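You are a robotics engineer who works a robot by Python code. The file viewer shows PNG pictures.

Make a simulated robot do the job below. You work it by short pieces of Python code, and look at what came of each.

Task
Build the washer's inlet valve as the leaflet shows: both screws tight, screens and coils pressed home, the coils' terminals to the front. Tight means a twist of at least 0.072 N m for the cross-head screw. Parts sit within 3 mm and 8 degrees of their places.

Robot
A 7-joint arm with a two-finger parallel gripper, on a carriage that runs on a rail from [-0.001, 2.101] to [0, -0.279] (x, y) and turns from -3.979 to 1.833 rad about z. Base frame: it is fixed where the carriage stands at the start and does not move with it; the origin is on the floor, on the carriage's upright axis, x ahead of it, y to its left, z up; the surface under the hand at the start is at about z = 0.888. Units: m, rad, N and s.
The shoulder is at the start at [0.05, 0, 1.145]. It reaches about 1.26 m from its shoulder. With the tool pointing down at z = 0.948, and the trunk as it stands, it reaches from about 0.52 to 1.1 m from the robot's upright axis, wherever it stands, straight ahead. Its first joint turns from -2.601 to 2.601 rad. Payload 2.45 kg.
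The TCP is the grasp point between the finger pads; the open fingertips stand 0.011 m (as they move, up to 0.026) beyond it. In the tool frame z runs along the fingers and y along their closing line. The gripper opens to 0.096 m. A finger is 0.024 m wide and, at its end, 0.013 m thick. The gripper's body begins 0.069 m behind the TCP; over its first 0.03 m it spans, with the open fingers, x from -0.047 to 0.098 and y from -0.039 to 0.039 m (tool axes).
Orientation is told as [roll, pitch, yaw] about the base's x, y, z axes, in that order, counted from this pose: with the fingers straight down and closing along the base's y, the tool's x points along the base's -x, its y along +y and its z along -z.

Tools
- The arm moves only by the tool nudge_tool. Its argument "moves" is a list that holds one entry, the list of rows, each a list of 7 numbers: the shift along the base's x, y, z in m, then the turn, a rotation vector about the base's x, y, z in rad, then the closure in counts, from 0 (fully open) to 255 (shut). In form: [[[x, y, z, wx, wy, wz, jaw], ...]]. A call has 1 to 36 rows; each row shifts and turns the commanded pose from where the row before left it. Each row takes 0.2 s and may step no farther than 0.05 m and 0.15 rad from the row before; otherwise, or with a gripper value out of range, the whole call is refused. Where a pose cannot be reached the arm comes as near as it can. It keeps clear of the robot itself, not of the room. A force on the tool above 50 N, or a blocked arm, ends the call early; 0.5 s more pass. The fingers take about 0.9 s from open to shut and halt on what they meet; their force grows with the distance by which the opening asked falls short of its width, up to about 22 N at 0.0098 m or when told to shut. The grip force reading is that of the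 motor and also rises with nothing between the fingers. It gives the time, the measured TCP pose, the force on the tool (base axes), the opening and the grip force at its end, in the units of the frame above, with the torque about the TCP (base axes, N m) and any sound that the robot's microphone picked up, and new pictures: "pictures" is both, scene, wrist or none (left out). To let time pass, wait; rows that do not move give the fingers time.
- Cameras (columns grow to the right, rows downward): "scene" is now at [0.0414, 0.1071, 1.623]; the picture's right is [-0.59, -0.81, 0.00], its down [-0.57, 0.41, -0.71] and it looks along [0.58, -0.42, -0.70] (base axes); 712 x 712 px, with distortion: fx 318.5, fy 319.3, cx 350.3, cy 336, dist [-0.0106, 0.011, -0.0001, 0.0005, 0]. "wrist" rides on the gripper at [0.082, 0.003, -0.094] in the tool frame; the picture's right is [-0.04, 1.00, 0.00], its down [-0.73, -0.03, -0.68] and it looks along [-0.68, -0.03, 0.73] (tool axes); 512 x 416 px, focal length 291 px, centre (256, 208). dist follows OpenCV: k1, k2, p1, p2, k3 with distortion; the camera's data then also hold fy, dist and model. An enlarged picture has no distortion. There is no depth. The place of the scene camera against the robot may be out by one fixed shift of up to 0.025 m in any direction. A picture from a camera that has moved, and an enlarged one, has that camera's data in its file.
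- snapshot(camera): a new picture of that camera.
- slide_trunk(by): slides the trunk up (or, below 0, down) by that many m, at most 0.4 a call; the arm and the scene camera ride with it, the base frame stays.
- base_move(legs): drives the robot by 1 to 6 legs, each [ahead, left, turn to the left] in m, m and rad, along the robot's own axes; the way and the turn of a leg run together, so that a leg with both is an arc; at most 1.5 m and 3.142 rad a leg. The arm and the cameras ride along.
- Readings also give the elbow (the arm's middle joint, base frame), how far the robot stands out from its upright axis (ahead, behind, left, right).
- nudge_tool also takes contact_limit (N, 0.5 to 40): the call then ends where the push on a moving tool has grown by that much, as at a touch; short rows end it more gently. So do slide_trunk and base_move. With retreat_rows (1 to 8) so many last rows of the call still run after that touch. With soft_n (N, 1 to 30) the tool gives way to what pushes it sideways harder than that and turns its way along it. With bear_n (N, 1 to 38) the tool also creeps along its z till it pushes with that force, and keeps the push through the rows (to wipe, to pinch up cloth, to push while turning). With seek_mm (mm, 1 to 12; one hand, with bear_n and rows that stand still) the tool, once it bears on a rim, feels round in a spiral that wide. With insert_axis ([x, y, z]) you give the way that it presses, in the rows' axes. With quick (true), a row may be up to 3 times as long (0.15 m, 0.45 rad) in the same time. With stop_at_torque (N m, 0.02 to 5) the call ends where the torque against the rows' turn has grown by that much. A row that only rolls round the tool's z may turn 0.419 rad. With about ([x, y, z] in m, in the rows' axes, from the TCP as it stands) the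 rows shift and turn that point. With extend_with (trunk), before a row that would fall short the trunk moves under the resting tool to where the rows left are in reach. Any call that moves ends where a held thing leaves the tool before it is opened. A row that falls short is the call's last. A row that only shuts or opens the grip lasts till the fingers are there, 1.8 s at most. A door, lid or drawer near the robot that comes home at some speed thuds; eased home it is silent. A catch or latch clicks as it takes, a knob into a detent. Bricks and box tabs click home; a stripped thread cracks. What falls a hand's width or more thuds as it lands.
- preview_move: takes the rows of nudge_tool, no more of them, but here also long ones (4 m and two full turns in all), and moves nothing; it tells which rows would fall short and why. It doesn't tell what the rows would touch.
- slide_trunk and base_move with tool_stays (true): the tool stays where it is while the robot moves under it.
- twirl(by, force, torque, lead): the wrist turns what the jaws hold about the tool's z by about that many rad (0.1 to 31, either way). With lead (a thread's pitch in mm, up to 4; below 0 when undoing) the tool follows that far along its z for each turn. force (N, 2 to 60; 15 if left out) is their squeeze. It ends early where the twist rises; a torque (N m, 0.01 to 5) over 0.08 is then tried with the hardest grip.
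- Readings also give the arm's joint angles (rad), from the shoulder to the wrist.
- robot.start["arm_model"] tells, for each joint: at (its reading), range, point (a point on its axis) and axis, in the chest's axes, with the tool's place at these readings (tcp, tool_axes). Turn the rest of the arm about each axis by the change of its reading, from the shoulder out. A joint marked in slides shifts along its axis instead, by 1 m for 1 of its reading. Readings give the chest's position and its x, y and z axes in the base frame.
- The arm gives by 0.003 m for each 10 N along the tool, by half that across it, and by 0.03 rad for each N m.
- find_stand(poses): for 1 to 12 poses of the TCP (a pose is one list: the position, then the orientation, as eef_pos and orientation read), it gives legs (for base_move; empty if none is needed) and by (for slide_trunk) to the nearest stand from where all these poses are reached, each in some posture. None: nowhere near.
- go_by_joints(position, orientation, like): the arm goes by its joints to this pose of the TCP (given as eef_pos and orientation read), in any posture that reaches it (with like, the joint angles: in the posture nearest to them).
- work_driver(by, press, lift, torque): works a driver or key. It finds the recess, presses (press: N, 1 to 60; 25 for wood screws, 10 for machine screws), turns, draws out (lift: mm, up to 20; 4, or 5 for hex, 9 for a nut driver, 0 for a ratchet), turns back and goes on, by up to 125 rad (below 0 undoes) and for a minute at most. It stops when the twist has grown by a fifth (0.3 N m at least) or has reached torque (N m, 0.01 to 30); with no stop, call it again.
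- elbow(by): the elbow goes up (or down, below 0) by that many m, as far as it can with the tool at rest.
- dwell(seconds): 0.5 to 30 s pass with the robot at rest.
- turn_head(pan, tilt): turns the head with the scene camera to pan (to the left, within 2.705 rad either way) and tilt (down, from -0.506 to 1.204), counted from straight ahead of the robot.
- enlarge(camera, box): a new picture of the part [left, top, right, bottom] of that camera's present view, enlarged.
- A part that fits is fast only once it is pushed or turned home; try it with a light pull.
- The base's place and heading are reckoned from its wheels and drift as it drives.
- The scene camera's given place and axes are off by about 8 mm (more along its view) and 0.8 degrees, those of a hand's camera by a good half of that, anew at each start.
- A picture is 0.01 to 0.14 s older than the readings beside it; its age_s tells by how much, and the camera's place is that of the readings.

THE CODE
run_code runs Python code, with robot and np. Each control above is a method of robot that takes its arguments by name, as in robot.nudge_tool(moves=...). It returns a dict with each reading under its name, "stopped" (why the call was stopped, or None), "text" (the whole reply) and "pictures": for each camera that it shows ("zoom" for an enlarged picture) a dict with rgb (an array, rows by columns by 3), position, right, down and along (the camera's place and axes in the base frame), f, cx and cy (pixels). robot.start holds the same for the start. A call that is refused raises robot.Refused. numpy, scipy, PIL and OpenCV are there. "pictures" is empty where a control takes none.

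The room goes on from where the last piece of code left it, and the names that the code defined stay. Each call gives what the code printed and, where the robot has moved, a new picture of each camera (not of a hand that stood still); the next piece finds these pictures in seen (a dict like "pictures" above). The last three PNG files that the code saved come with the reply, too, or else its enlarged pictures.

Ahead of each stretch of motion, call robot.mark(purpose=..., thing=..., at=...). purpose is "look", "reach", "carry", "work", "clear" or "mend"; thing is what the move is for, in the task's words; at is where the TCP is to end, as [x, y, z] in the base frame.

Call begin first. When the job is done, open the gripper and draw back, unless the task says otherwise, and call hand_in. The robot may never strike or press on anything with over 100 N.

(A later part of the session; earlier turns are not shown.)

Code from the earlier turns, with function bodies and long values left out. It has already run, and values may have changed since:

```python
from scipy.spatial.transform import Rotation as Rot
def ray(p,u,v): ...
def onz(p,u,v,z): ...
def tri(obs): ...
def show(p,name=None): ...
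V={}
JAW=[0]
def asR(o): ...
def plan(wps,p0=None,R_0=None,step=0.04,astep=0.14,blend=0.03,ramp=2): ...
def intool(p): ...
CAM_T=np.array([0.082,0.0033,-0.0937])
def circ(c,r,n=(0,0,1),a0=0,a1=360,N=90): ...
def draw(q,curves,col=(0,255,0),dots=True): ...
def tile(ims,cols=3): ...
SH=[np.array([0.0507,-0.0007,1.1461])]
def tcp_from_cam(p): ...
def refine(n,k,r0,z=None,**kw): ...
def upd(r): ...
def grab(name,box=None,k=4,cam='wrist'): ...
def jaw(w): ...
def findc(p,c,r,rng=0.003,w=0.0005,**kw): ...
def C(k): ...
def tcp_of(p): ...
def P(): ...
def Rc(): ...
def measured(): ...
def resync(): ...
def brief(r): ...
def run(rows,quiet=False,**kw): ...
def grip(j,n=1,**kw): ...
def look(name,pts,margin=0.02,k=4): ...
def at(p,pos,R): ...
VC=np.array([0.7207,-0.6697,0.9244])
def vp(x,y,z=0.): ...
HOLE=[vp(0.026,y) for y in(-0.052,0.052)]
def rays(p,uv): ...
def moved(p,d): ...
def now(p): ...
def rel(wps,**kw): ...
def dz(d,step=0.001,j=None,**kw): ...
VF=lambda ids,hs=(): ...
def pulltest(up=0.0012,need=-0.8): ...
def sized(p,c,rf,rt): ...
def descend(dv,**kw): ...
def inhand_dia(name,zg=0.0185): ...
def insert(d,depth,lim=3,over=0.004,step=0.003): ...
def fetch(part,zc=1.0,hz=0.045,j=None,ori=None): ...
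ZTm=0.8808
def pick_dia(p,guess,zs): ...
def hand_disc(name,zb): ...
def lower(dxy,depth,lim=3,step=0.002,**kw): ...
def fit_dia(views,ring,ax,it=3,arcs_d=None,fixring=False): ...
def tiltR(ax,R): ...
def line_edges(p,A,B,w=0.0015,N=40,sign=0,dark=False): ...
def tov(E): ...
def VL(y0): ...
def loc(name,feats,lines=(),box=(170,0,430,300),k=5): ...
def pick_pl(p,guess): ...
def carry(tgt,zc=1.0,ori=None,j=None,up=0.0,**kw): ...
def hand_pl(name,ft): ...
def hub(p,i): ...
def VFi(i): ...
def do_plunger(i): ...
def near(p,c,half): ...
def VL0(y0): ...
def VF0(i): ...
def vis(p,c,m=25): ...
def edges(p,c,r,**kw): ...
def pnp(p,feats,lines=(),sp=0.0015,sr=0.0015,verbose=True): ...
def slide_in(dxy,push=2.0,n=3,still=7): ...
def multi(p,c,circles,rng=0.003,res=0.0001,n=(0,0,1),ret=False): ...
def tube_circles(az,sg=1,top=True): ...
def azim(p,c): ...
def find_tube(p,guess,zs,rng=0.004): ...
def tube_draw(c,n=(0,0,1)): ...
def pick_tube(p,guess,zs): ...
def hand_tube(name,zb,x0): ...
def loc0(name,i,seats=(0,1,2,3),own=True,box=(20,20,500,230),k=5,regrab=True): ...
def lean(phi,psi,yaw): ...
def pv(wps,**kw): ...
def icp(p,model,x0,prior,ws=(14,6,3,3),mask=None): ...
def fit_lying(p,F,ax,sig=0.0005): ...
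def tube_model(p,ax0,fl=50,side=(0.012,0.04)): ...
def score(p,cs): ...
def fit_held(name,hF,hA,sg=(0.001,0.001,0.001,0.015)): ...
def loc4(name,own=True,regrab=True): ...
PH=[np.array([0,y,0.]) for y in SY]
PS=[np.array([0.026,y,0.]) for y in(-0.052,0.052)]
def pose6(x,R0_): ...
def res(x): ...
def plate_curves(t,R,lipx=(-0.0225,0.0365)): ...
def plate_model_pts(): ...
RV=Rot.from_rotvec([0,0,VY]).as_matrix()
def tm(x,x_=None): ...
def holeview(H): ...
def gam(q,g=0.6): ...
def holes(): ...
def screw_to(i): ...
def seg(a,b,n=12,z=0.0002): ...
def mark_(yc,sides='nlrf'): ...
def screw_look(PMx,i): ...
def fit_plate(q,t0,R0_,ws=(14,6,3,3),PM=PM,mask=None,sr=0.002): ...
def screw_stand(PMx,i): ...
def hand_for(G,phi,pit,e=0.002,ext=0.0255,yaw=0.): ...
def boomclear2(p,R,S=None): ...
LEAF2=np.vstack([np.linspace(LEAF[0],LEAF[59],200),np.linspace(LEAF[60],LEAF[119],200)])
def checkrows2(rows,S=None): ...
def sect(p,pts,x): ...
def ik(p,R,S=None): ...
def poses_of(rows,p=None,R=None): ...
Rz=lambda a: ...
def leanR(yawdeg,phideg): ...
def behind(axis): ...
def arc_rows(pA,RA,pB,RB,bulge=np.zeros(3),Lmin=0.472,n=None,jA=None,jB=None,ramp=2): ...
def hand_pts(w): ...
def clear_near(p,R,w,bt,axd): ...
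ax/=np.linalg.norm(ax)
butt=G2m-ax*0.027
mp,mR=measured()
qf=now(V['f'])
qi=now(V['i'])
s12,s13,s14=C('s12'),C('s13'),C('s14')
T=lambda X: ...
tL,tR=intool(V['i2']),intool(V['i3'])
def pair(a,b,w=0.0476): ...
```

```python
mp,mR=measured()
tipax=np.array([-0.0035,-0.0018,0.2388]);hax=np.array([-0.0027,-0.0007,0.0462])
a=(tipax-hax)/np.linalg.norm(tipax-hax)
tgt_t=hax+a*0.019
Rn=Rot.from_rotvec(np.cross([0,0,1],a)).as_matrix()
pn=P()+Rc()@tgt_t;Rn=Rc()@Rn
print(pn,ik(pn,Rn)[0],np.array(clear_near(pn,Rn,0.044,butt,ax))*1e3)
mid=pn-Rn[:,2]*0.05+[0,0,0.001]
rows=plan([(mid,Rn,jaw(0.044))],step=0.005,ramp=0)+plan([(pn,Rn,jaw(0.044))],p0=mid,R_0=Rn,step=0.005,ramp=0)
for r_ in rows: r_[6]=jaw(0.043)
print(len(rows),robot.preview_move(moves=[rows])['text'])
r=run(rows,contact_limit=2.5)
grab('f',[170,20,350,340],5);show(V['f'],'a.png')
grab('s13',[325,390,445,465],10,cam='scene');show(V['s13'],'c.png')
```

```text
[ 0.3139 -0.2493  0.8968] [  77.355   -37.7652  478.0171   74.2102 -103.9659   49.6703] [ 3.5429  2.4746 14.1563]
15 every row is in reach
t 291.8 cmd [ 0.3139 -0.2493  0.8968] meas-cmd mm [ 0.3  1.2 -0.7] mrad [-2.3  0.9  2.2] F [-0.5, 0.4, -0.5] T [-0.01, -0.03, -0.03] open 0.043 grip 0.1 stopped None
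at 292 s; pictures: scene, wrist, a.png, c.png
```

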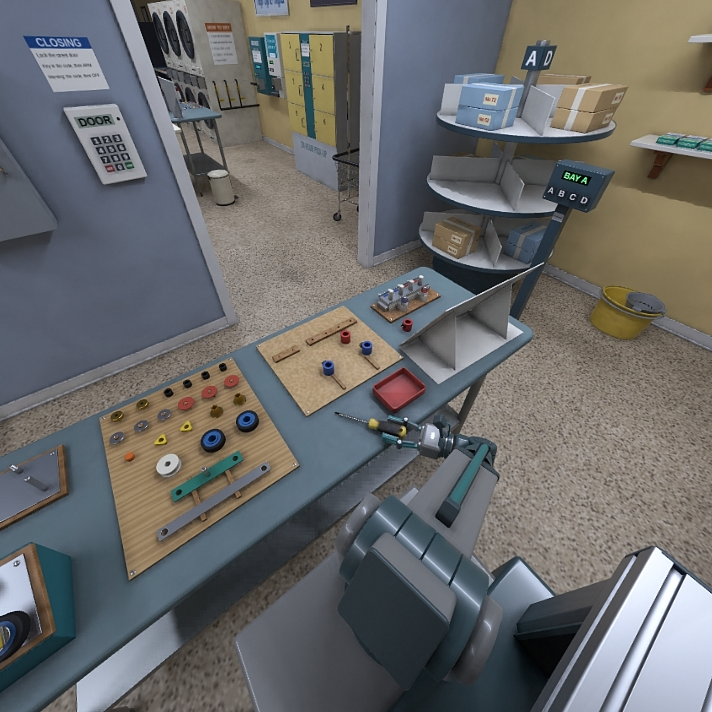

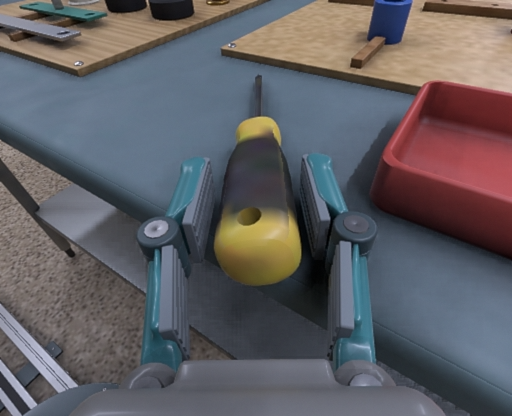

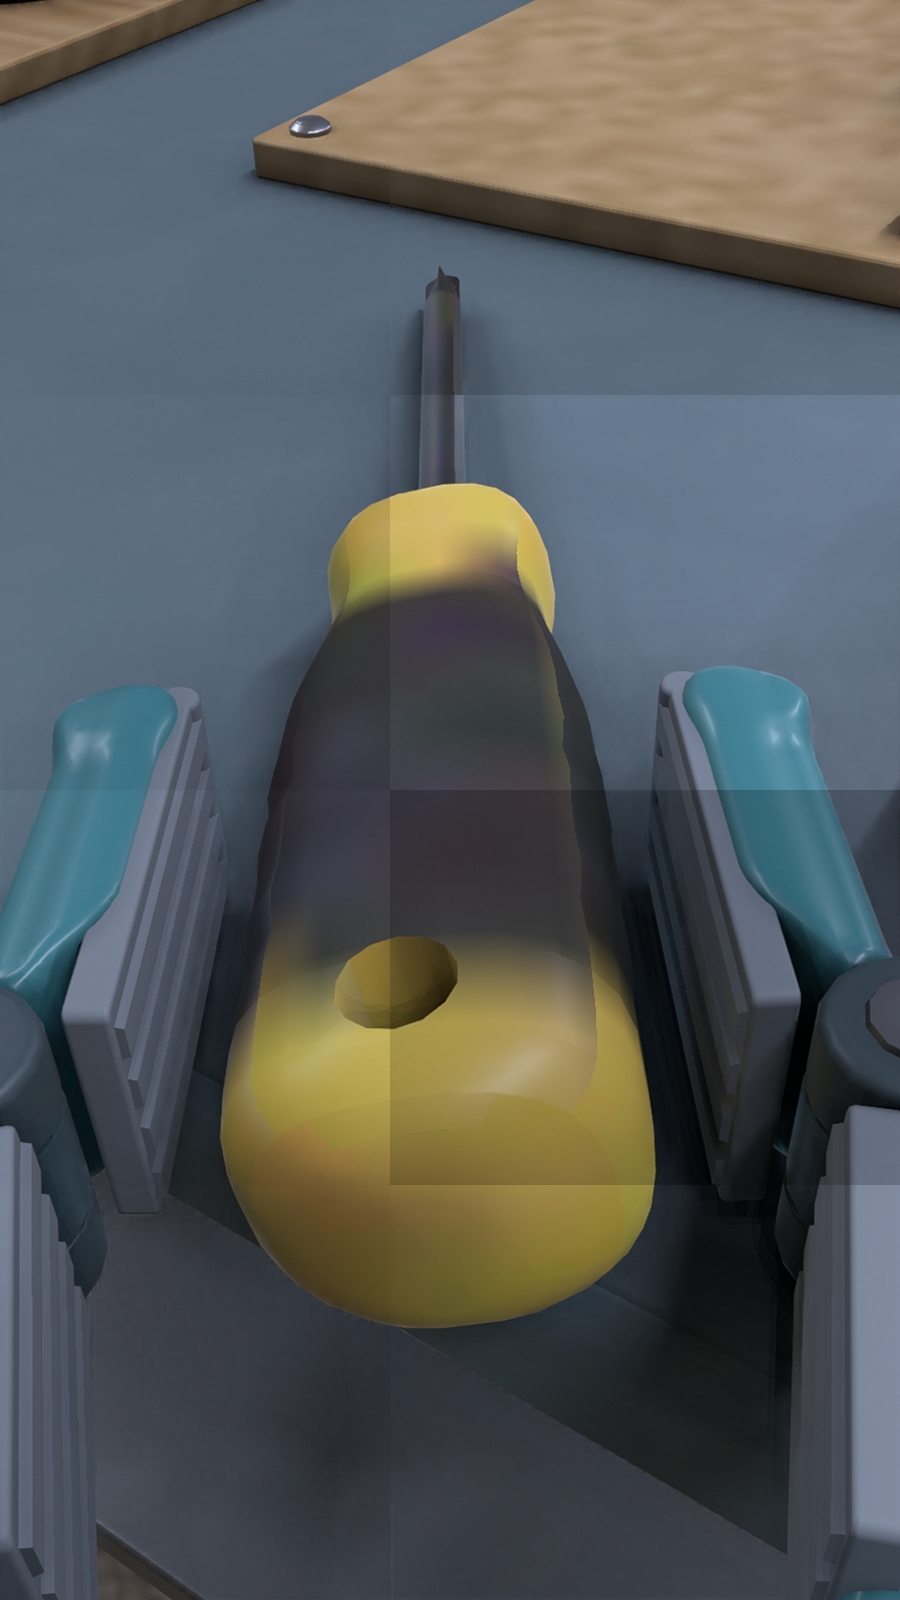

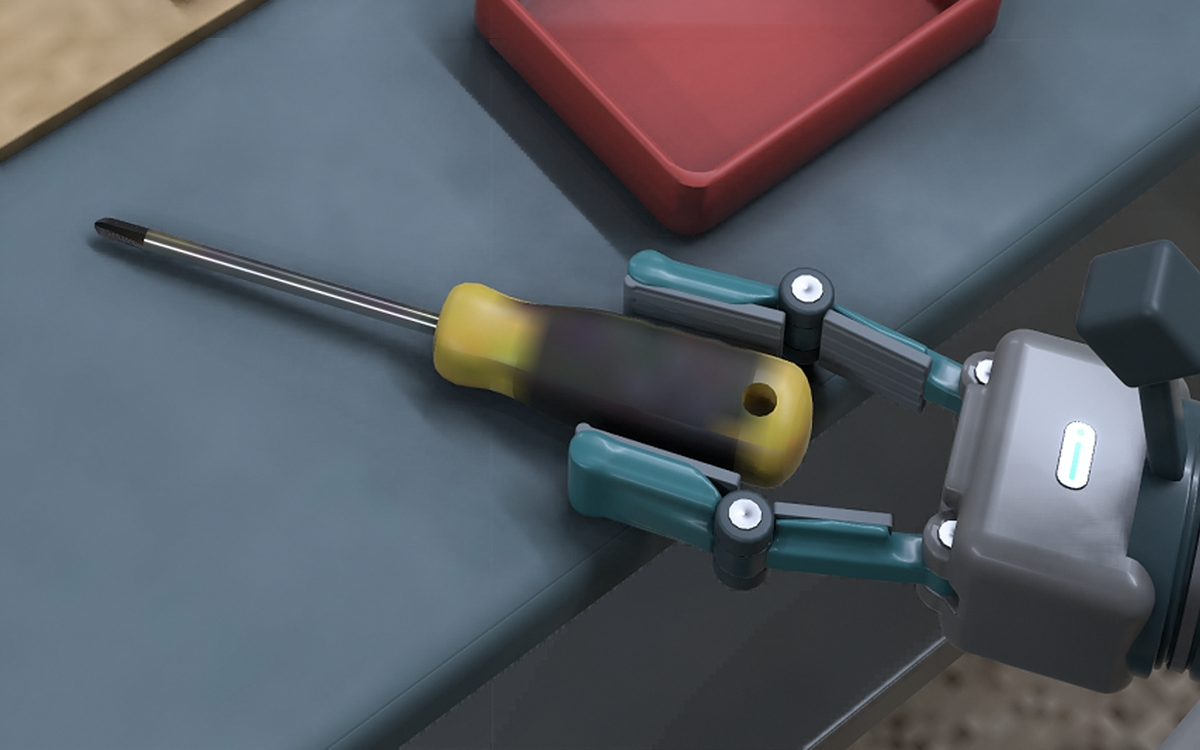

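```python
mp,mR=measured();qf2=now(V['f']);s13=C('s13')
grab('i',[130,205,390,255],6);qk=now(V['i']);show(qk,'a.png')
T=lambda X:(mR.T@(X-mp)*1e3).round(1)
for nm,obs in (('tip-4.5',[(qf2,442.5,282),(s13,107,228)]),('hole',[(qf2,396,982),(s13,760,399)]),('hole ww',[(qf2,396,982),(qf,550,665)])):
    X,e=tri(obs);print(nm,X,T(X),np.round(np.array(e)*1e3,2))
for u,v in((806,288),(744,513)):
    o,d=ray(s13,u,v);ot,dt=mR.T@(o-mp),mR.T@d;print('cap by scene at x=13',((ot+dt*(0.013-ot[0])/dt[0])*1e3).round(1),dt)
t=intool(V['f'])
for u,v in((221,1125),(656,1170),(328,580),(555,600),(426,290),(460,285)):
    o,d=ray(t,u,v);print((u,v),((o+d*(0-o[0])/d[0])*1e3).round(1))
```

```text
tip-4.5 [ 0.4586 -0.1545  0.8835] [ -1.8   1.5 172.6] [0.59 0.59]
hole [ 0.3004 -0.2545  0.9065] [  9.5  -2.2 -15.6] [0.26 0.26]
hole ww [ 0.2973 -0.2573  0.9113] [ 14.   -1.7 -20. ] [0.02 0.02]
cap by scene at x=13 [ 13.   31.7 -20. ] [-0.8396  0.5379  0.0757]
cap by scene at x=13 [ 13.  -37.4 -19.7] [-0.8738  0.4797  0.0792]
(221, 1125) [  0.  -15.9 -20.7]
(656, 1170) [ -0.   16.7 -26.1]
(328, 580) [  0.  -12.2  64.3]
(555, 600) [ 0.  14.5 57.5]
(426, 290) [  0.   -0.8 164.5]
(460, 285) [  0.    5.  166.3]
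at 292 s; pictures: a.png
```

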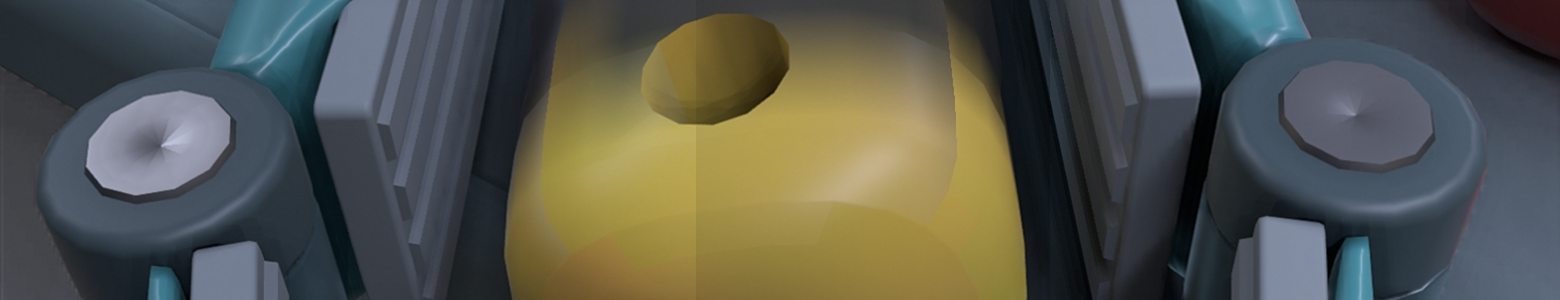

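```python
tk=intool(V['i']);o,d1=ray(tk,165,146);_,d2=ray(tk,1353,115)
s=np.linalg.lstsq(np.c_[-d1,d2],np.array([0,0.0691,0]),rcond=None)[0];cap=(2*o+s[0]*d1+s[1]*d2)/2;print('cap',cap*1e3)
# scene rays, shifted so that the caps agree
def sray(u,v):
    o,d=ray(s13,u,v);return mR.T@(o-mp),mR.T@d
cs=np.mean([ot+dt*(cap[0]-ot[0])/dt[0] for ot,dt in(sray(806,288),sray(744,513))],0);sh=cap-cs;print('shift',sh*1e3)
def tri2(a,b):
    A=np.zeros((3,3));bb=np.zeros(3)
    for o,d in(a,b): M=np.eye(3)-np.outer(d,d);A+=M;bb+=M@o
    X=np.linalg.solve(A,bb);return X*1e3,np.linalg.norm(np.cross(X-a[0],a[1]))*1e3
for nm,wv,sv in(('hole',(396,982),(760,399)),('tip',(442.5,282),(107,228))):
    ot,dt=sray(*sv);print(nm,tri2(ray(t,*wv),(ot+sh,dt)))
```

```text
cap [ 11.5889   0.4351 -22.8565]
shift [-0.      2.4417 -3.1147]
hole (array([ 12.8785,  -1.8772, -19.0641]), np.float64(0.18079327692371405))
tip (array([ -0.0832,   2.0963, 168.6767]), np.float64(0.12752923635564653))
at 292 s; pictures: none, as the robot has not moved
```

```python
V['drH_open']=V['f'];H_POSE=measured()
r=grip(255)
grab('g',[170,20,350,340],5);show(V['g'],'a.png')
grab('s13',[325,390,445,465],10,cam='scene');show(V['s13'],'c.png')
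```

```text
t 292.5 cmd [ 0.3139 -0.2493  0.8968] meas-cmd mm [ 0.3  1.1 -0.7] mrad [-2.2  0.8  2. ] F [0.3, -0.8, 0.9] T [0.0, 0.01, -0.02] open 0.0331 grip 21.5 stopped None
   mean force: [-0.15, 0.36, 0.05]
at 293 s; pictures: scene, wrist, a.png, c.png
```

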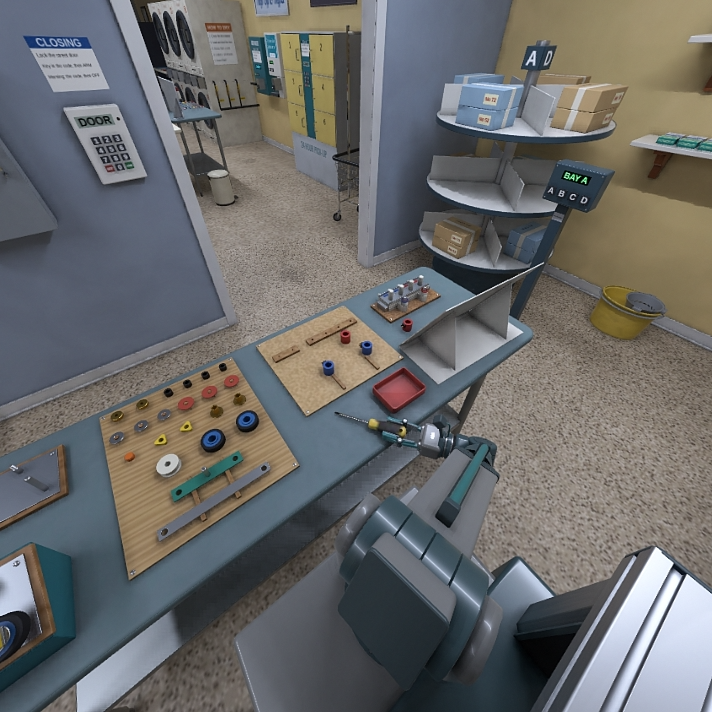

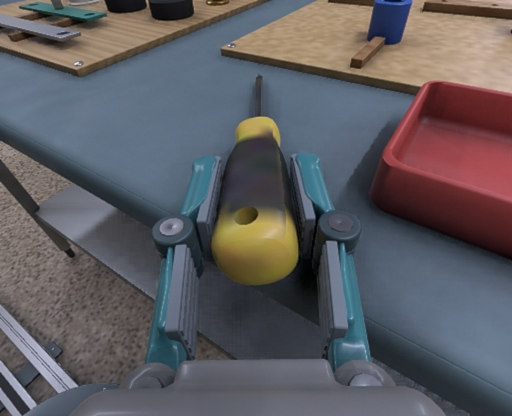

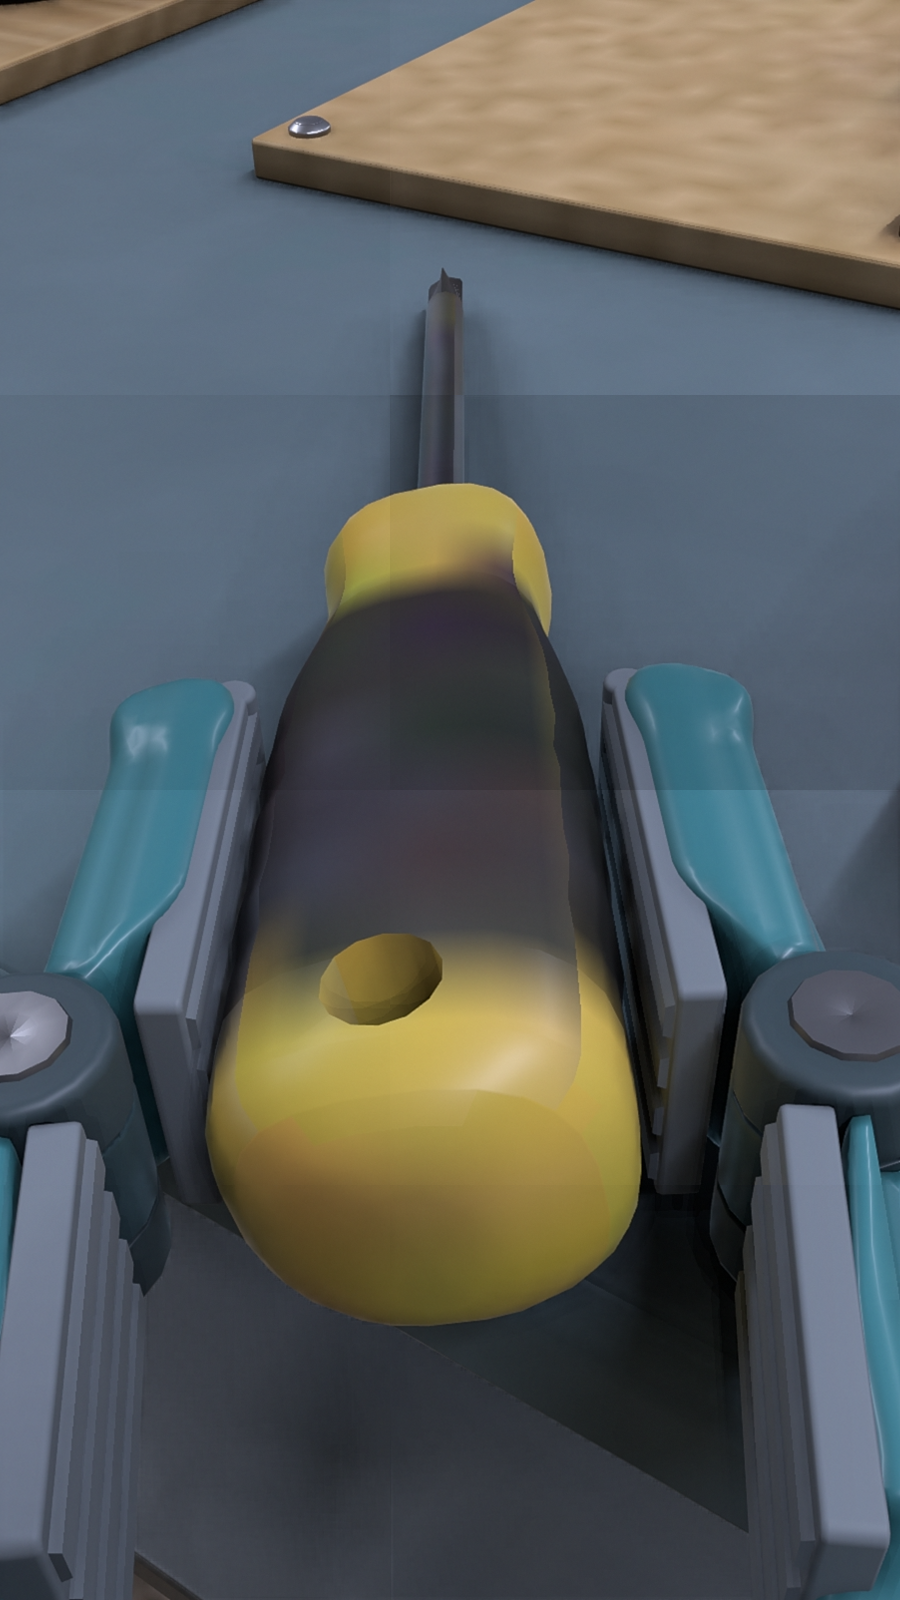

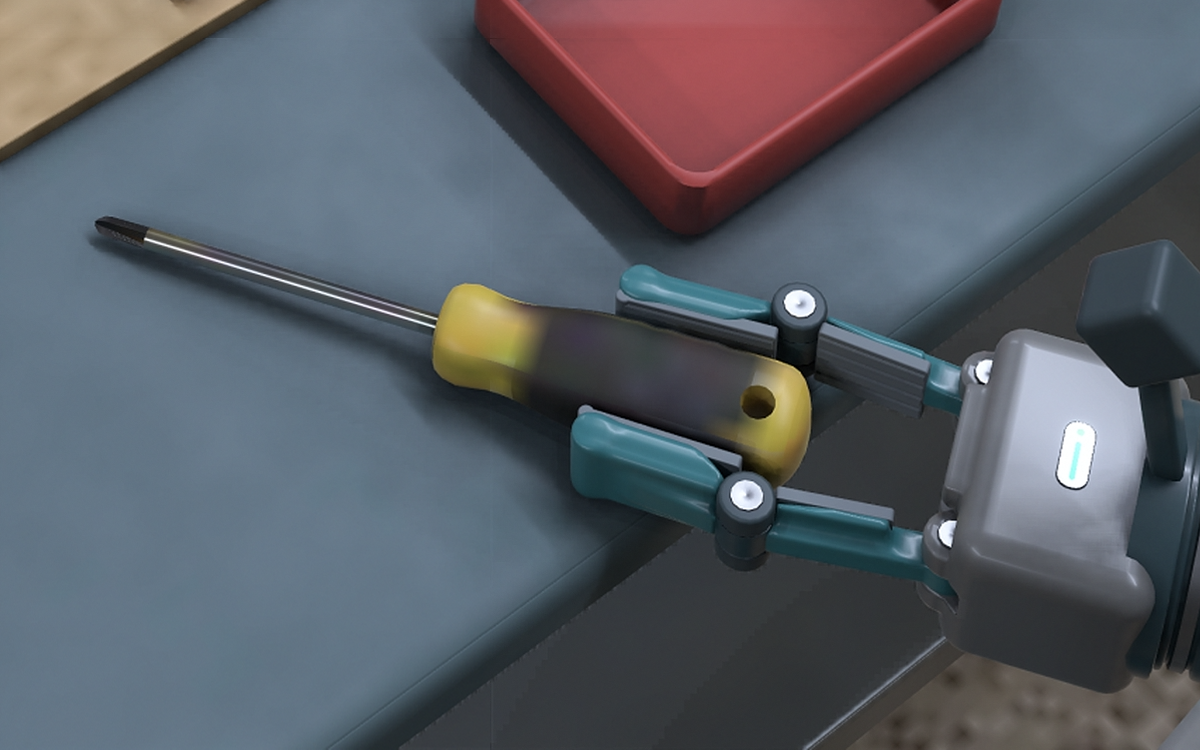

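```python
V['drH_shut']=V['g'];H_CMD=(P(),Rc())
TIP=np.array([0.0,0.0025,0.173])
def Rdir(az,pit,roll=0.):
    a,p_=np.radians(az),np.radians(pit);return behind([np.cos(a)*np.cos(p_),np.sin(a)*np.cos(p_),-np.sin(p_)])@Rz(np.radians(roll))
def wp(W,R): return (np.array(W)+R[:,2]*0.2166,R,None)
YD=np.radians(50);RDv=asR(YD)
head1=HOLE[1]+[-0.0003,0.0012,0.0095]
hov=head1+[0,0,0.016]-RDv@TIP
p0=P()
wps=[(p0+[0,-0.004,0.016],None,None),wp((0.15,-0.398,0.985),Rdir(33,9)),wp((0.23,-0.405,1.12),Rdir(30,24,-10)),wp((0.37,-0.36,1.275),Rdir(20,48,-45)),wp((0.55,-0.41,1.37),Rdir(5,72,-85)),(hov+[0,0,0.045],RDv,None),(hov,RDv,None)]
rows=plan(wps,step=0.04,astep=0.14,blend=0.04,ramp=2);print(len(rows),checkrows2(rows))
for (p_,R_),r_ in zip(poses_of(rows),rows):
    j_,W=ik(p_,R_);print(j_.round(0),'tcp',p_.round(3),'tip',(p_+R_@TIP).round(3),'leaf',round(np.linalg.norm(LEAF2-W,axis=1).min(),3),(np.array(clear_near(p_,R_,0.033,butt,ax))[1:]*1e3).round(0))
print(robot.preview_move(moves=[rows[:36]])['text'])
```

```text
35 (np.float64(0.1265), np.float64(0.9463), np.float64(0.4501))
[  77.  -36.  473.   75. -104.   51.] tcp [ 0.314 -0.253  0.909] tip [ 0.46  -0.16   0.899] leaf 0.351 [15. 17.]
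[  77.  -32.  467.   74. -103.   55.] tcp [ 0.321 -0.266  0.93 ] tip [ 0.466 -0.174  0.912] leaf 0.327 [22.  6.]
[  75.  -26.  461.   72. -101.   60.] tcp [ 0.338 -0.284  0.96 ] tip [ 0.482 -0.194  0.928] leaf 0.285 [47. 33.]
[ 71. -20. 453.  70. -97.  63.] tcp [ 0.363 -0.293  0.988] tip [ 0.505 -0.207  0.941] leaf 0.239 [81. 59.]
[ 68. -14. 450.  67. -93.  66.] tcp [ 0.388 -0.301  1.017] tip [ 0.528 -0.221  0.954] leaf 0.197 [112.  83.]
[ 64.  -8. 452.  63. -90.  68.] tcp [ 0.412 -0.306  1.04 ] tip [ 0.548 -0.231  0.963] leaf 0.164 [131. 101.]
[ 61.  -4. 456.  58. -88.  67.] tcp [ 0.433 -0.307  1.057] tip [ 0.563 -0.238  0.967] leaf 0.143 [145. 115.]
[ 57.   0. 463.  53. -86.  67.] tcp [ 0.455 -0.308  1.074] tip [ 0.579 -0.246  0.971] leaf 0.135 [158. 128.]
[ 54.   4. 472.  47. -84.  67.] tcp [ 0.476 -0.309  1.091] tip [ 0.595 -0.256  0.977] leaf 0.142 [173. 143.]
[ 50.   7. 485.  41. -83.  67.] tcp [ 0.498 -0.313  1.106] tip [ 0.61  -0.27   0.982] leaf 0.158 [187. 160.]
[ 47.  10. 513.  35. -84.  65.] tcp [ 0.521 -0.324  1.12 ] tip [ 0.624 -0.288  0.986] leaf 0.173 [200. 177.]
[ 45.  11. 553.  30. -86.  63.] tcp [ 0.545 -0.343  1.132] tip [ 0.636 -0.313  0.988] leaf 0.192 [212. 196.]
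[ 43.  13. 592.  24. -88.  60.] tcp [ 0.569 -0.364  1.142] tip [ 0.648 -0.34   0.99 ] leaf 0.217 [224. 215.]
[ 41.  14. 630.  18. -90.  56.] tcp [ 0.593 -0.384  1.153] tip [ 0.66  -0.369  0.994] leaf 0.247 [236. 236.]
[ 40.  14. 667.  13. -91.  52.] tcp [ 0.615 -0.406  1.161] tip [ 0.67  -0.402  0.997] leaf 0.275 [246. 254.]
[ 40.  14. 685.  13. -92.  44.] tcp [ 0.623 -0.417  1.163] tip [ 0.677 -0.409  0.999] leaf 0.281 [248. 260.]
[ 40.  14. 703.  14. -93.  36.] tcp [ 0.631 -0.428  1.164] tip [ 0.683 -0.416  0.999] leaf 0.287 [250. 265.]
[ 41.  14. 721.  14. -95.  28.] tcp [ 0.639 -0.44   1.165] tip [ 0.687 -0.425  0.999] leaf 0.294 [250. 270.]
[ 41.  13. 739.  14. -96.  19.] tcp [ 0.646 -0.452  1.165] tip [ 0.692 -0.434  0.999] leaf 0.302 [251. 275.]
[ 41.  13. 757.  14. -97.  11.] tcp [ 0.654 -0.464  1.165] tip [ 0.695 -0.444  0.998] leaf 0.311 [251. 282.]
[ 42.  13. 775.  13. -98.   3.] tcp [ 0.661 -0.476  1.165] tip [ 0.699 -0.454  0.998] leaf 0.32 [252. 290.]
[ 42.  13. 793.  13. -99.  -5.] tcp [ 0.668 -0.488  1.166] tip [ 0.702 -0.465  0.997] leaf 0.33 [252. 299.]
[  42.   12.  810.   12. -100.  -13.] tcp [ 0.676 -0.5    1.166] tip [ 0.706 -0.476  0.997] leaf 0.34 [253. 310.]
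[  42.   12.  827.   11. -101.  -21.] tcp [ 0.683 -0.512  1.166] tip [ 0.709 -0.488  0.996] leaf 0.35 [254. 321.]
[  42.   12.  843.   10. -101.  -29.] tcp [ 0.69  -0.524  1.166] tip [ 0.712 -0.501  0.996] leaf 0.361 [254. 330.]
[  42.   12.  859.    9. -102.  -37.] tcp [ 0.698 -0.536  1.166] tip [ 0.715 -0.514  0.996] leaf 0.371 [255. 335.]
[  42.   12.  874.    8. -102.  -45.] tcp [ 0.705 -0.548  1.167] tip [ 0.719 -0.528  0.995] leaf 0.381 [256. 340.]
[  42.   12.  889.    6. -102.  -53.] tcp [ 0.713 -0.56   1.167] tip [ 0.723 -0.542  0.995] leaf 0.391 [257. 346.]
[  42.   12.  903.    5. -102.  -61.] tcp [ 0.72  -0.572  1.167] tip [ 0.727 -0.557  0.995] leaf 0.401 [258. 353.]
[  42.   11.  916.    4. -102.  -69.] tcp [ 0.727 -0.584  1.167] tip [ 0.731 -0.572  0.995] leaf 0.41 [259. 361.]
[  42.   11.  929.    2. -102.  -77.] tcp [ 0.735 -0.596  1.167] tip [ 0.736 -0.587  0.995] leaf 0.419 [260. 370.]
[  42.   11.  940.    1. -102.  -85.] tcp [ 0.742 -0.607  1.167] tip [ 0.741 -0.602  0.994] leaf 0.427 [260. 379.]
[  42.   11.  946.   -0. -101.  -92.] tcp [ 0.747 -0.616  1.16 ] tip [ 0.745 -0.614  0.987] leaf 0.428 [253. 383.]
[ 42.   9. 945.  -0. -99. -92.] tcp [ 0.748 -0.618  1.136] tip [ 0.747 -0.617  0.963] leaf 0.417 [229. 372.]
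[ 42.   8. 943.  -0. -98. -92.] tcp [ 0.748 -0.618  1.123] tip [ 0.747 -0.617  0.95 ] leaf 0.411 [216. 365.]
would fall short: row 3, 4, 5, 6, 7, 8 (row 3: joint 3, 4 at its end (1 is at the shoulder); short by 0.029 m and 0.07 rad; another posture of the arm reaches the last pose; with extend_with the robot looks for a place from which the rows are in reach)
at 293 s; pictures: scene, wrist
```

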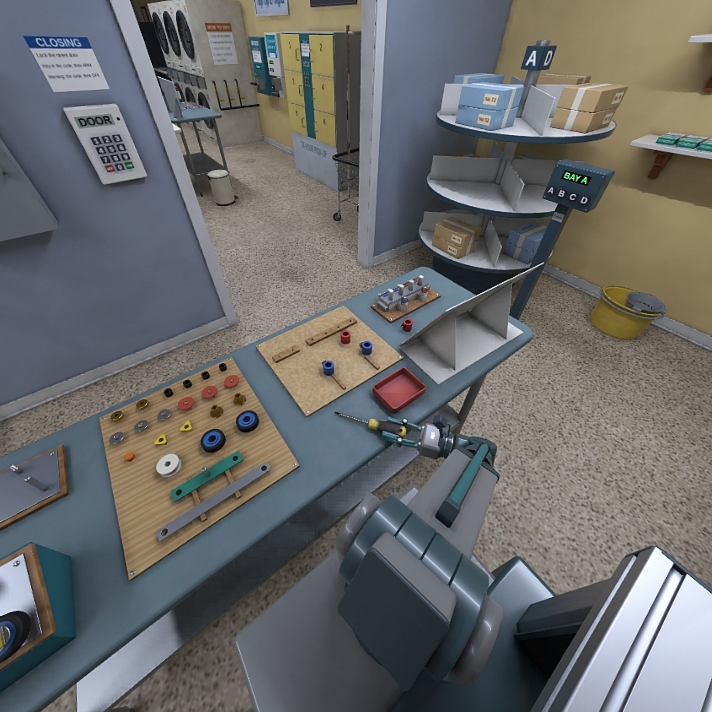

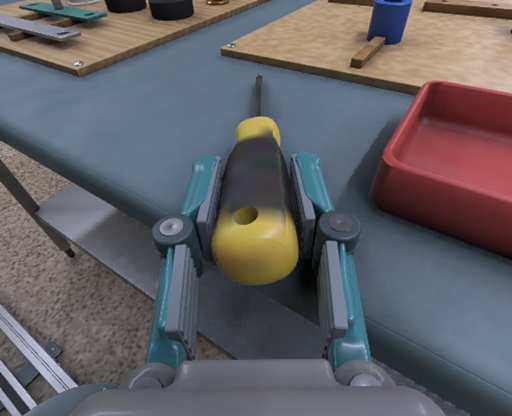

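```python
from scipy.interpolate import PchipInterpolator
def sph(p,R):
    j_,W=ik(p,R);z=R[:,2];pit=np.degrees(np.arcsin(np.clip(-z[2],-1,1)));return j_[:3],pit
def from_sph(b,el,L,az,pit,roll):
    R=Rdir(az,min(pit,89.999),roll);b,el=np.radians([b,el]);W=SH[0]+L*1e-3*np.array([np.cos(b)*np.cos(el),-np.sin(b)*np.cos(el),np.sin(el)]);return W+R[:,2]*0.2166,R
def rows_from(poses,p=None,R=None,j=None):
    p=P() if p is None else p;R=Rc() if R is None else R;rows=[]
    for p_,R_ in poses:
        rows.append([*map(float,p_-p),*map(float,Rot.from_matrix(R_@R.T).as_rotvec()),float(JAW[0] if j is None else j)]);p,R=p_,R_
    return rows
def spline_poses(keys,step=0.036,astep=0.135,ramp=2):
    keys=np.array(keys,float);ps=[from_sph(*k) for k in keys]
    cost=lambda a,b:max(np.linalg.norm(a[0]-b[0])/step,np.linalg.norm(Rot.from_matrix(b[1]@a[1].T).as_rotvec())/astep)
    tk=np.r_[0,np.cumsum([cost(ps[i],ps[i+1]) for i in range(len(ps)-1)])]
    f=PchipInterpolator(tk,keys);tt=np.linspace(0,tk[-1],400);dense=[from_sph(*f(t)) for t in tt]
    S_=np.r_[0,np.cumsum([cost(dense[i],dense[i+1]) for i in range(399)])];n=int(np.ceil(S_[-1]))
    while True:
        w=np.array([min(1,(i+1)/(ramp+1),(n-i)/(ramp+1)) for i in range(n)])
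        if S_[-1]/w.sum()<=1: break
        n+=1
    return [from_sph(*f(np.interp(s,S_,tt))) for s in np.cumsum(w)/w.sum()*S_[-1]]
def key_of(p,R,az=None,roll_near=0):
    j_,pit=sph(p,R);z=R[:,2];az=np.degrees(np.arctan2(z[1],z[0])) if az is None else az
    M=Rdir(az,min(pit,89.999)).T@R;roll=np.degrees(np.arctan2(M[1,0],M[0,0]));roll+=360*round((roll_near-roll)/360)
    return [*j_,az,pit,roll]
k0=key_of(P(),Rc());kE=key_of(hov,RDv,az=0,roll_near=-200);kE2=key_of(hov+[0,0,0.035],RDv,az=0,roll_near=-200);print(np.round(k0,1),np.round(kE,1))
k1=key_of(P()+[-0.002,-0.003,0.018],Rc())
keysD=[k0,k1,[78,-27,471,37,7,0],[66,-8,474,36,22,-15],[51,6,500,28,44,-60],[41,14,690,12,70,-140],[kE2[0]-0.8,kE2[1]+0.8,kE2[2]-25,0,88,kE2[5]+6],kE2,kE]
poses=spline_poses(keysD);poses[-1]=(hov,RDv);rows=rows_from(poses);print(len(rows),checkrows2(rows))
for (p_,R_),r_ in zip(poses,rows):
    j_,W=ik(p_,R_);print(j_.round(0),'tcp',p_.round(3),'tip',(p_+R_@TIP).round(3),'leaf',round(np.linalg.norm(LEAF2-W,axis=1).min(),3),(np.array(clear_near(p_,R_,0.033,butt,ax))[1:]*1e3).round(0),round(np.linalg.norm(r_[:3]),3),round(np.linalg.norm(r_[3:6]),3))
print(robot.preview_move(moves=[rows[:36]])['text'])
```

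```text
[ 77.4 -37.8 478.   33.3   3.5   0. ] [  41.6    8.3  942.7    0.    90.  -230. ]
35 (np.float64(0.1056), np.float64(0.9484), np.float64(0.4695))
[  78.  -37.  471.   74. -104.   51.] tcp [ 0.312 -0.25   0.909] tip [ 0.458 -0.157  0.898] leaf 0.354 [14. 20.] 0.012 0.0
[  78.  -33.  470.   74. -106.   54.] tcp [ 0.312 -0.261  0.929] tip [ 0.456 -0.167  0.917] leaf 0.338 [27. 12.] 0.024 0.017
[  78.  -27.  471.   72. -109.   58.] tcp [ 0.309 -0.279  0.961] tip [ 0.448 -0.178  0.94 ] leaf 0.308 [49. 36.] 0.036 0.069
[  77.  -22.  472.   71. -108.   62.] tcp [ 0.321 -0.297  0.989] tip [ 0.459 -0.197  0.959] leaf 0.275 [76. 62.] 0.035 0.06
[  74.  -17.  472.   70. -105.   63.] tcp [ 0.345 -0.307  1.013] tip [ 0.482 -0.208  0.973] leaf 0.235 [104.  83.] 0.036 0.084
[  70.  -13.  473.   69. -102.   64.] tcp [ 0.374 -0.311  1.035] tip [ 0.508 -0.214  0.984] leaf 0.196 [125. 101.] 0.036 0.1
[ 66.  -8. 474.  66. -98.  63.] tcp [ 0.403 -0.31   1.055] tip [ 0.534 -0.218  0.991] leaf 0.16 [147. 117.] 0.035 0.124
[ 63.  -5. 476.  63. -95.  61.] tcp [ 0.425 -0.31   1.069] tip [ 0.554 -0.222  0.994] leaf 0.137 [157. 127.] 0.027 0.135
[ 60.  -2. 479.  60. -93.  58.] tcp [ 0.445 -0.309  1.08 ] tip [ 0.571 -0.227  0.994] leaf 0.125 [164. 134.] 0.023 0.135
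[ 57.   1. 483.  56. -90.  55.] tcp [ 0.463 -0.309  1.088] tip [ 0.585 -0.232  0.993] leaf 0.121 [170. 140.] 0.019 0.135
[ 55.   3. 488.  53. -89.  51.] tcp [ 0.478 -0.309  1.095] tip [ 0.597 -0.239  0.992] leaf 0.124 [175. 146.] 0.016 0.135
[ 53.   4. 493.  49. -87.  47.] tcp [ 0.49 -0.31  1.1 ] tip [ 0.606 -0.246  0.989] leaf 0.131 [179. 151.] 0.014 0.135
[ 51.   6. 499.  45. -86.  42.] tcp [ 0.5   -0.312  1.104] tip [ 0.612 -0.254  0.986] leaf 0.139 [183. 157.] 0.011 0.135
[ 50.   7. 508.  42. -86.  38.] tcp [ 0.51  -0.317  1.108] tip [ 0.617 -0.264  0.983] leaf 0.148 [187. 163.] 0.011 0.135
[ 48.   8. 522.  38. -86.  33.] tcp [ 0.522 -0.325  1.113] tip [ 0.625 -0.278  0.983] leaf 0.158 [192. 172.] 0.015 0.135
[ 47.  10. 539.  35. -86.  28.] tcp [ 0.536 -0.334  1.12 ] tip [ 0.633 -0.293  0.983] leaf 0.17 [200. 183.] 0.018 0.135
[ 45.  11. 560.  31. -86.  23.] tcp [ 0.551 -0.346  1.128] tip [ 0.643 -0.309  0.986] leaf 0.184 [208. 194.] 0.02 0.135
[ 44.  12. 582.  28. -87.  18.] tcp [ 0.567 -0.358  1.136] tip [ 0.653 -0.327  0.989] leaf 0.201 [217. 208.] 0.022 0.135
[ 43.  13. 606.  25. -88.  12.] tcp [ 0.583 -0.371  1.144] tip [ 0.663 -0.344  0.994] leaf 0.219 [226. 223.] 0.022 0.135
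[ 42.  13. 631.  22. -89.   6.] tcp [ 0.598 -0.385  1.153] tip [ 0.672 -0.363  0.998] leaf 0.238 [235. 238.] 0.022 0.135
[ 41.  14. 656.  19. -90.  -1.] tcp [ 0.612 -0.4    1.16 ] tip [ 0.68  -0.381  1.002] leaf 0.256 [243. 253.] 0.022 0.135
[ 41.  14. 680.  17. -91.  -8.] tcp [ 0.624 -0.416  1.165] tip [ 0.686 -0.4    1.004] leaf 0.272 [249. 265.] 0.021 0.135
[ 41.  14. 703.  15. -92. -15.] tcp [ 0.634 -0.433  1.168] tip [ 0.689 -0.42   1.004] leaf 0.285 [254. 276.] 0.02 0.135
[ 41.  14. 725.  13. -93. -22.] tcp [ 0.644 -0.45   1.17 ] tip [ 0.693 -0.44   1.004] leaf 0.299 [257. 288.] 0.02 0.135
[ 41.  14. 748.  11. -94. -30.] tcp [ 0.655 -0.467  1.172] tip [ 0.699 -0.459  1.004] leaf 0.313 [260. 302.] 0.02 0.135
[ 41.  14. 771.  10. -95. -38.] tcp [ 0.666 -0.485  1.173] tip [ 0.705 -0.478  1.004] leaf 0.327 [263. 310.] 0.021 0.135
[ 41.  13. 795.   8. -95. -45.] tcp [ 0.678 -0.502  1.173] tip [ 0.712 -0.497  1.004] leaf 0.342 [265. 317.] 0.021 0.135
[ 41.  13. 819.   7. -96. -53.] tcp [ 0.691 -0.519  1.173] tip [ 0.719 -0.515  1.003] leaf 0.357 [264. 325.] 0.021 0.135
[ 41.  13. 843.   5. -97. -61.] tcp [ 0.703 -0.536  1.173] tip [ 0.726 -0.533  1.001] leaf 0.372 [263. 335.] 0.021 0.135
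[ 41.  12. 869.   4. -98. -68.] tcp [ 0.716 -0.553  1.171] tip [ 0.734 -0.551  0.999] leaf 0.388 [262. 346.] 0.022 0.135
[ 41.  12. 894.   3. -99. -76.] tcp [ 0.73  -0.571  1.169] tip [ 0.741 -0.569  0.997] leaf 0.404 [260. 358.] 0.022 0.135
[  41.   11.  921.    1. -100.  -84.] tcp [ 0.743 -0.589  1.166] tip [ 0.748 -0.587  0.994] leaf 0.42 [259. 372.] 0.022 0.135
[  42.   10.  948.    0. -100.  -92.] tcp [ 0.748 -0.618  1.158] tip [ 0.746 -0.616  0.985] leaf 0.429 [252. 384.] 0.031 0.125
[ 42.   9. 946.   0. -99. -92.] tcp [ 0.75  -0.619  1.135] tip [ 0.748 -0.618  0.962] leaf 0.418 [228. 372.] 0.024 0.0
[ 42.   8. 943.   0. -98. -92.] tcp [ 0.748 -0.618  1.123] tip [ 0.747 -0.617  0.95 ] leaf 0.411 [216. 365.] 0.012 0.0
every row is in reach
at 293 s; pictures: scene, wrist
```

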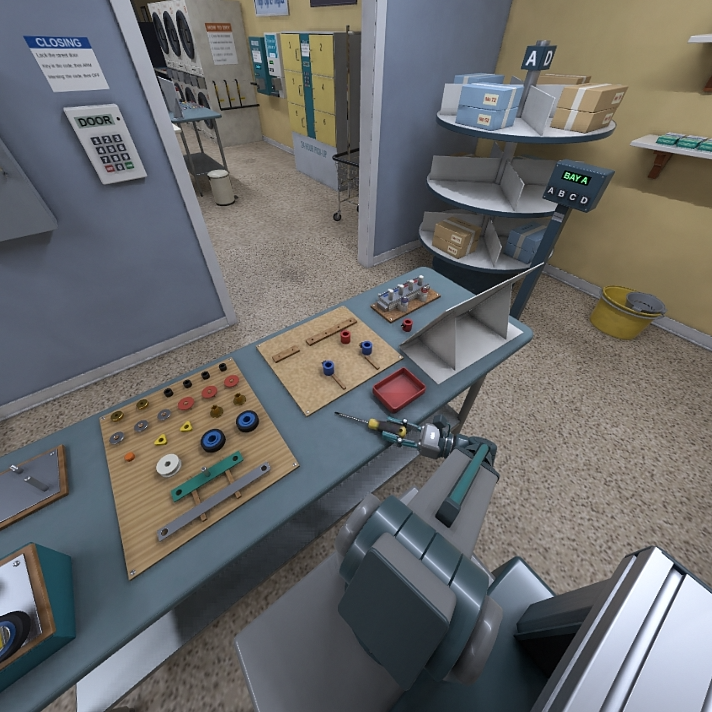

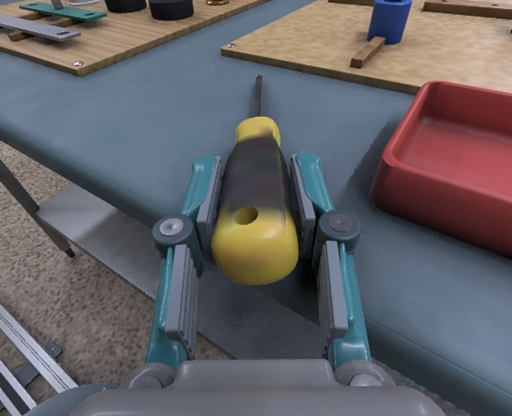

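```python
DRV_PATH=poses
robot.mark(purpose='carry',thing='screwdriver',at=[float(x) for x in hov])
r=run(rows)
grab('h',[170,0,350,160],6);show(V['h'],'a.png')
grab('s10',[365,210,465,340],8,cam='scene');show(V['s10'],'b.png')
```

```text
t 300.1 cmd [ 0.7485 -0.6182  1.1229] meas-cmd mm [-0.1  1.5 -0.7] mrad [-3.1 -3.8 -2. ] F [0.0, -0.8, -1.0] T [0.0, -0.01, 0.01] open 0.0331 grip 22.0 stopped None
at 300 s; pictures: scene, wrist, a.png, b.png
```

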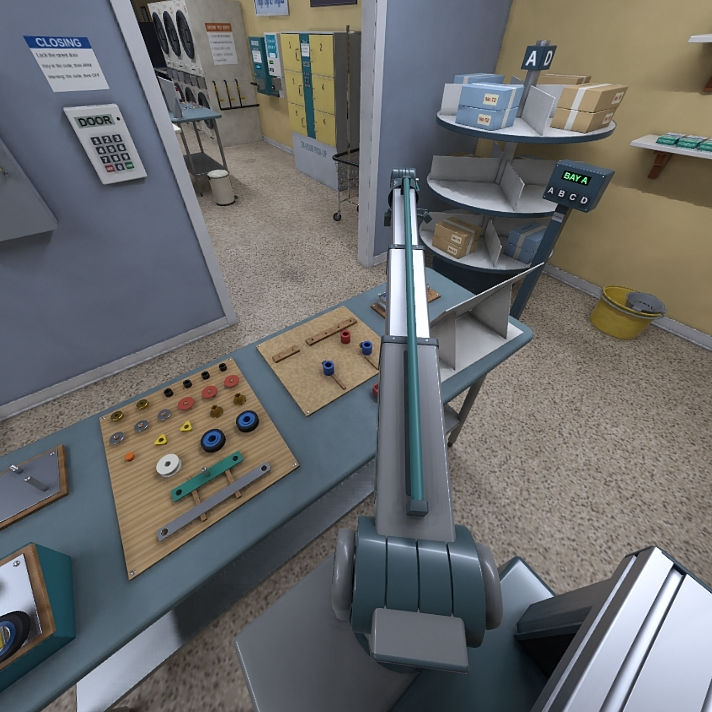

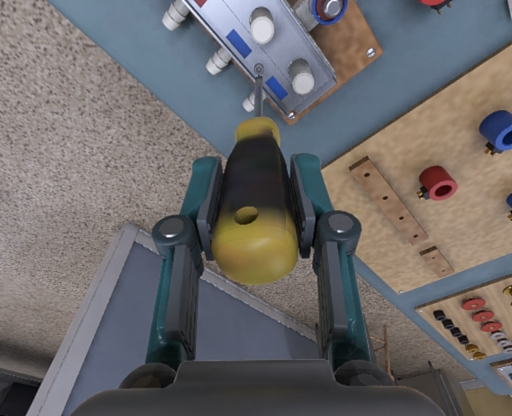

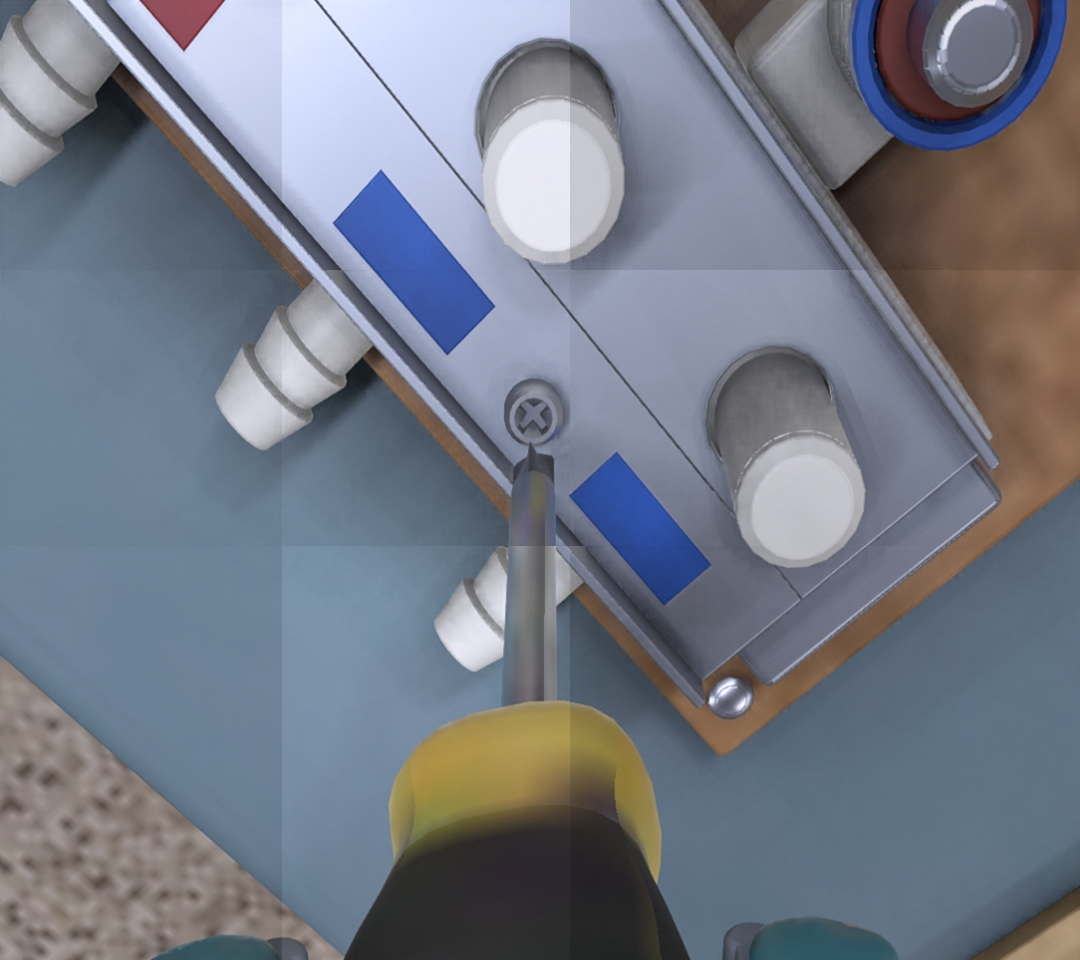

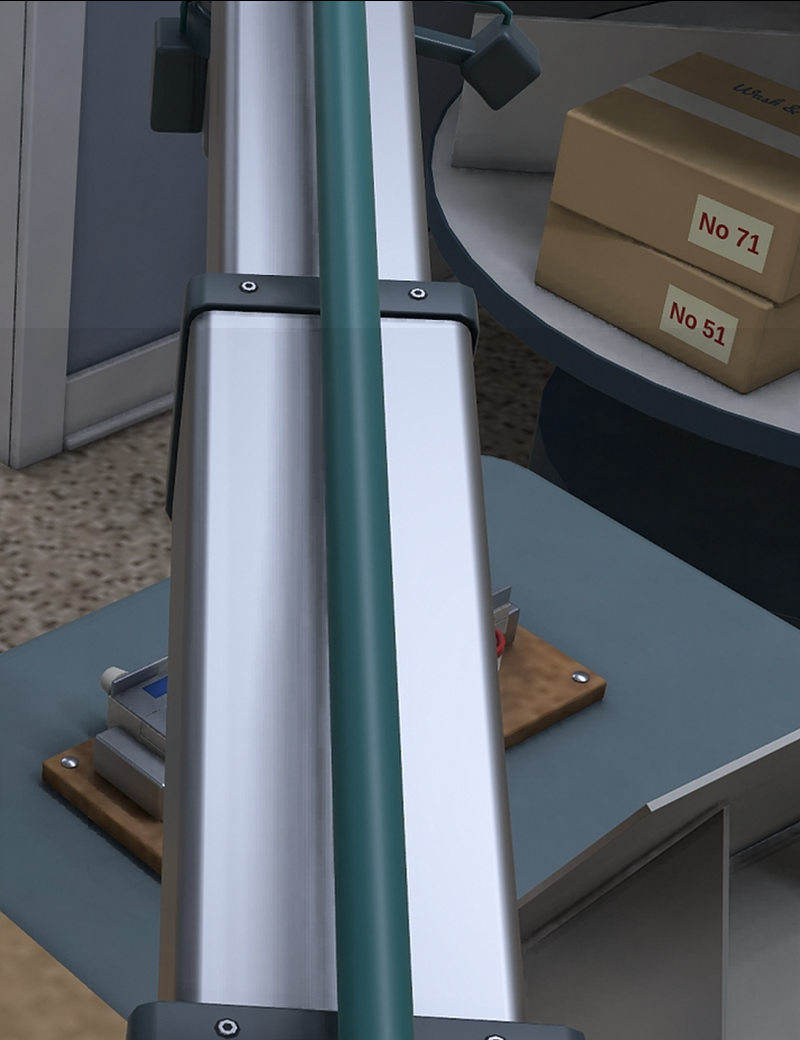

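```python
def plate_feats(q,which):
    F=[]
    for k in which:
        yc=(-78,-26,26,78)[k];F+=mark_(yc)
        c=vp(0,yc*1e-3,0.003);a=np.degrees(np.arctan2(*(q['position']-c)[[1,0]]));F.append(circ(PH[k],0.010,a0=a-70,a1=a+70,N=24))
    return F
def drv_look(i,name='h',regrab=True,hz=0.007,tipuv=None):
    if regrab: grab(name,[170,0,350,160],6)
    q=now(V[name]);mp,mR=measured()
    F=plate_feats(q,(2,3) if i else (0,1))+[seg((13.5,-100),(13.5,100),80,0)]
    c,r_,qq=findc(q,HOLE[i]+[0,0.001,0.0025+hz],0.0036,rng=0.005,w=0.0004)
    t3,R3,e=fit_plate(q,VC+[0,0,0.0025]+(c-HOLE[i])*[1,1,0],RV,ws=(12,8,5,3,3),PM=F)
    h=t3+R3@PS[i];c,r_,qq=findc(q,h+[0,0,hz],0.0036,rng=0.001,w=0.0004)
    print('plate',((t3-VC)*1e3).round(1),(Rot.from_matrix(R3).as_rotvec()*1e3).round(1),round(e,2),'head-hole',((c-h)*1e3).round(2),round(r_*1e3,2),qq)
    tip=mp+mR@TIP
    print('head - tip mm',((c-tip)*1e3).round(2))
    cs=[c_@R3.T+t3 for c_ in F]
    show(draw(q,cs),'a.png')
    grab('i',[235,45,285,95],14);qi=gam(now(V['i']),0.8)
    show(tile([qi,draw(qi,[circ(c,0.0036,N=24),circ(tip-mR[:,2]*0.0045,0.003,N=16),np.array([tip,tip])])],2),'b.png')
    return c,tip
t=intool(V['h']);o,d=ray(t,533.5,461);Xw=o+d*(0.1687-o[2])/d[2];print(Xw)
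TIP=Xw+[0,0,0.0045]
c,tip=drv_look(1,regrab=False)
```

```text
[-0.0005  0.0023  0.1687]
plate [0.6 2.3 3.7] [-0.1  0.  -2.8] 0.46 head-hole [-0.03 -0.03  7.  ] 3.63 0.9
head - tip mm [ -0.17  -0.26 -13.83]
at 300 s; pictures: a.png, b.png
```

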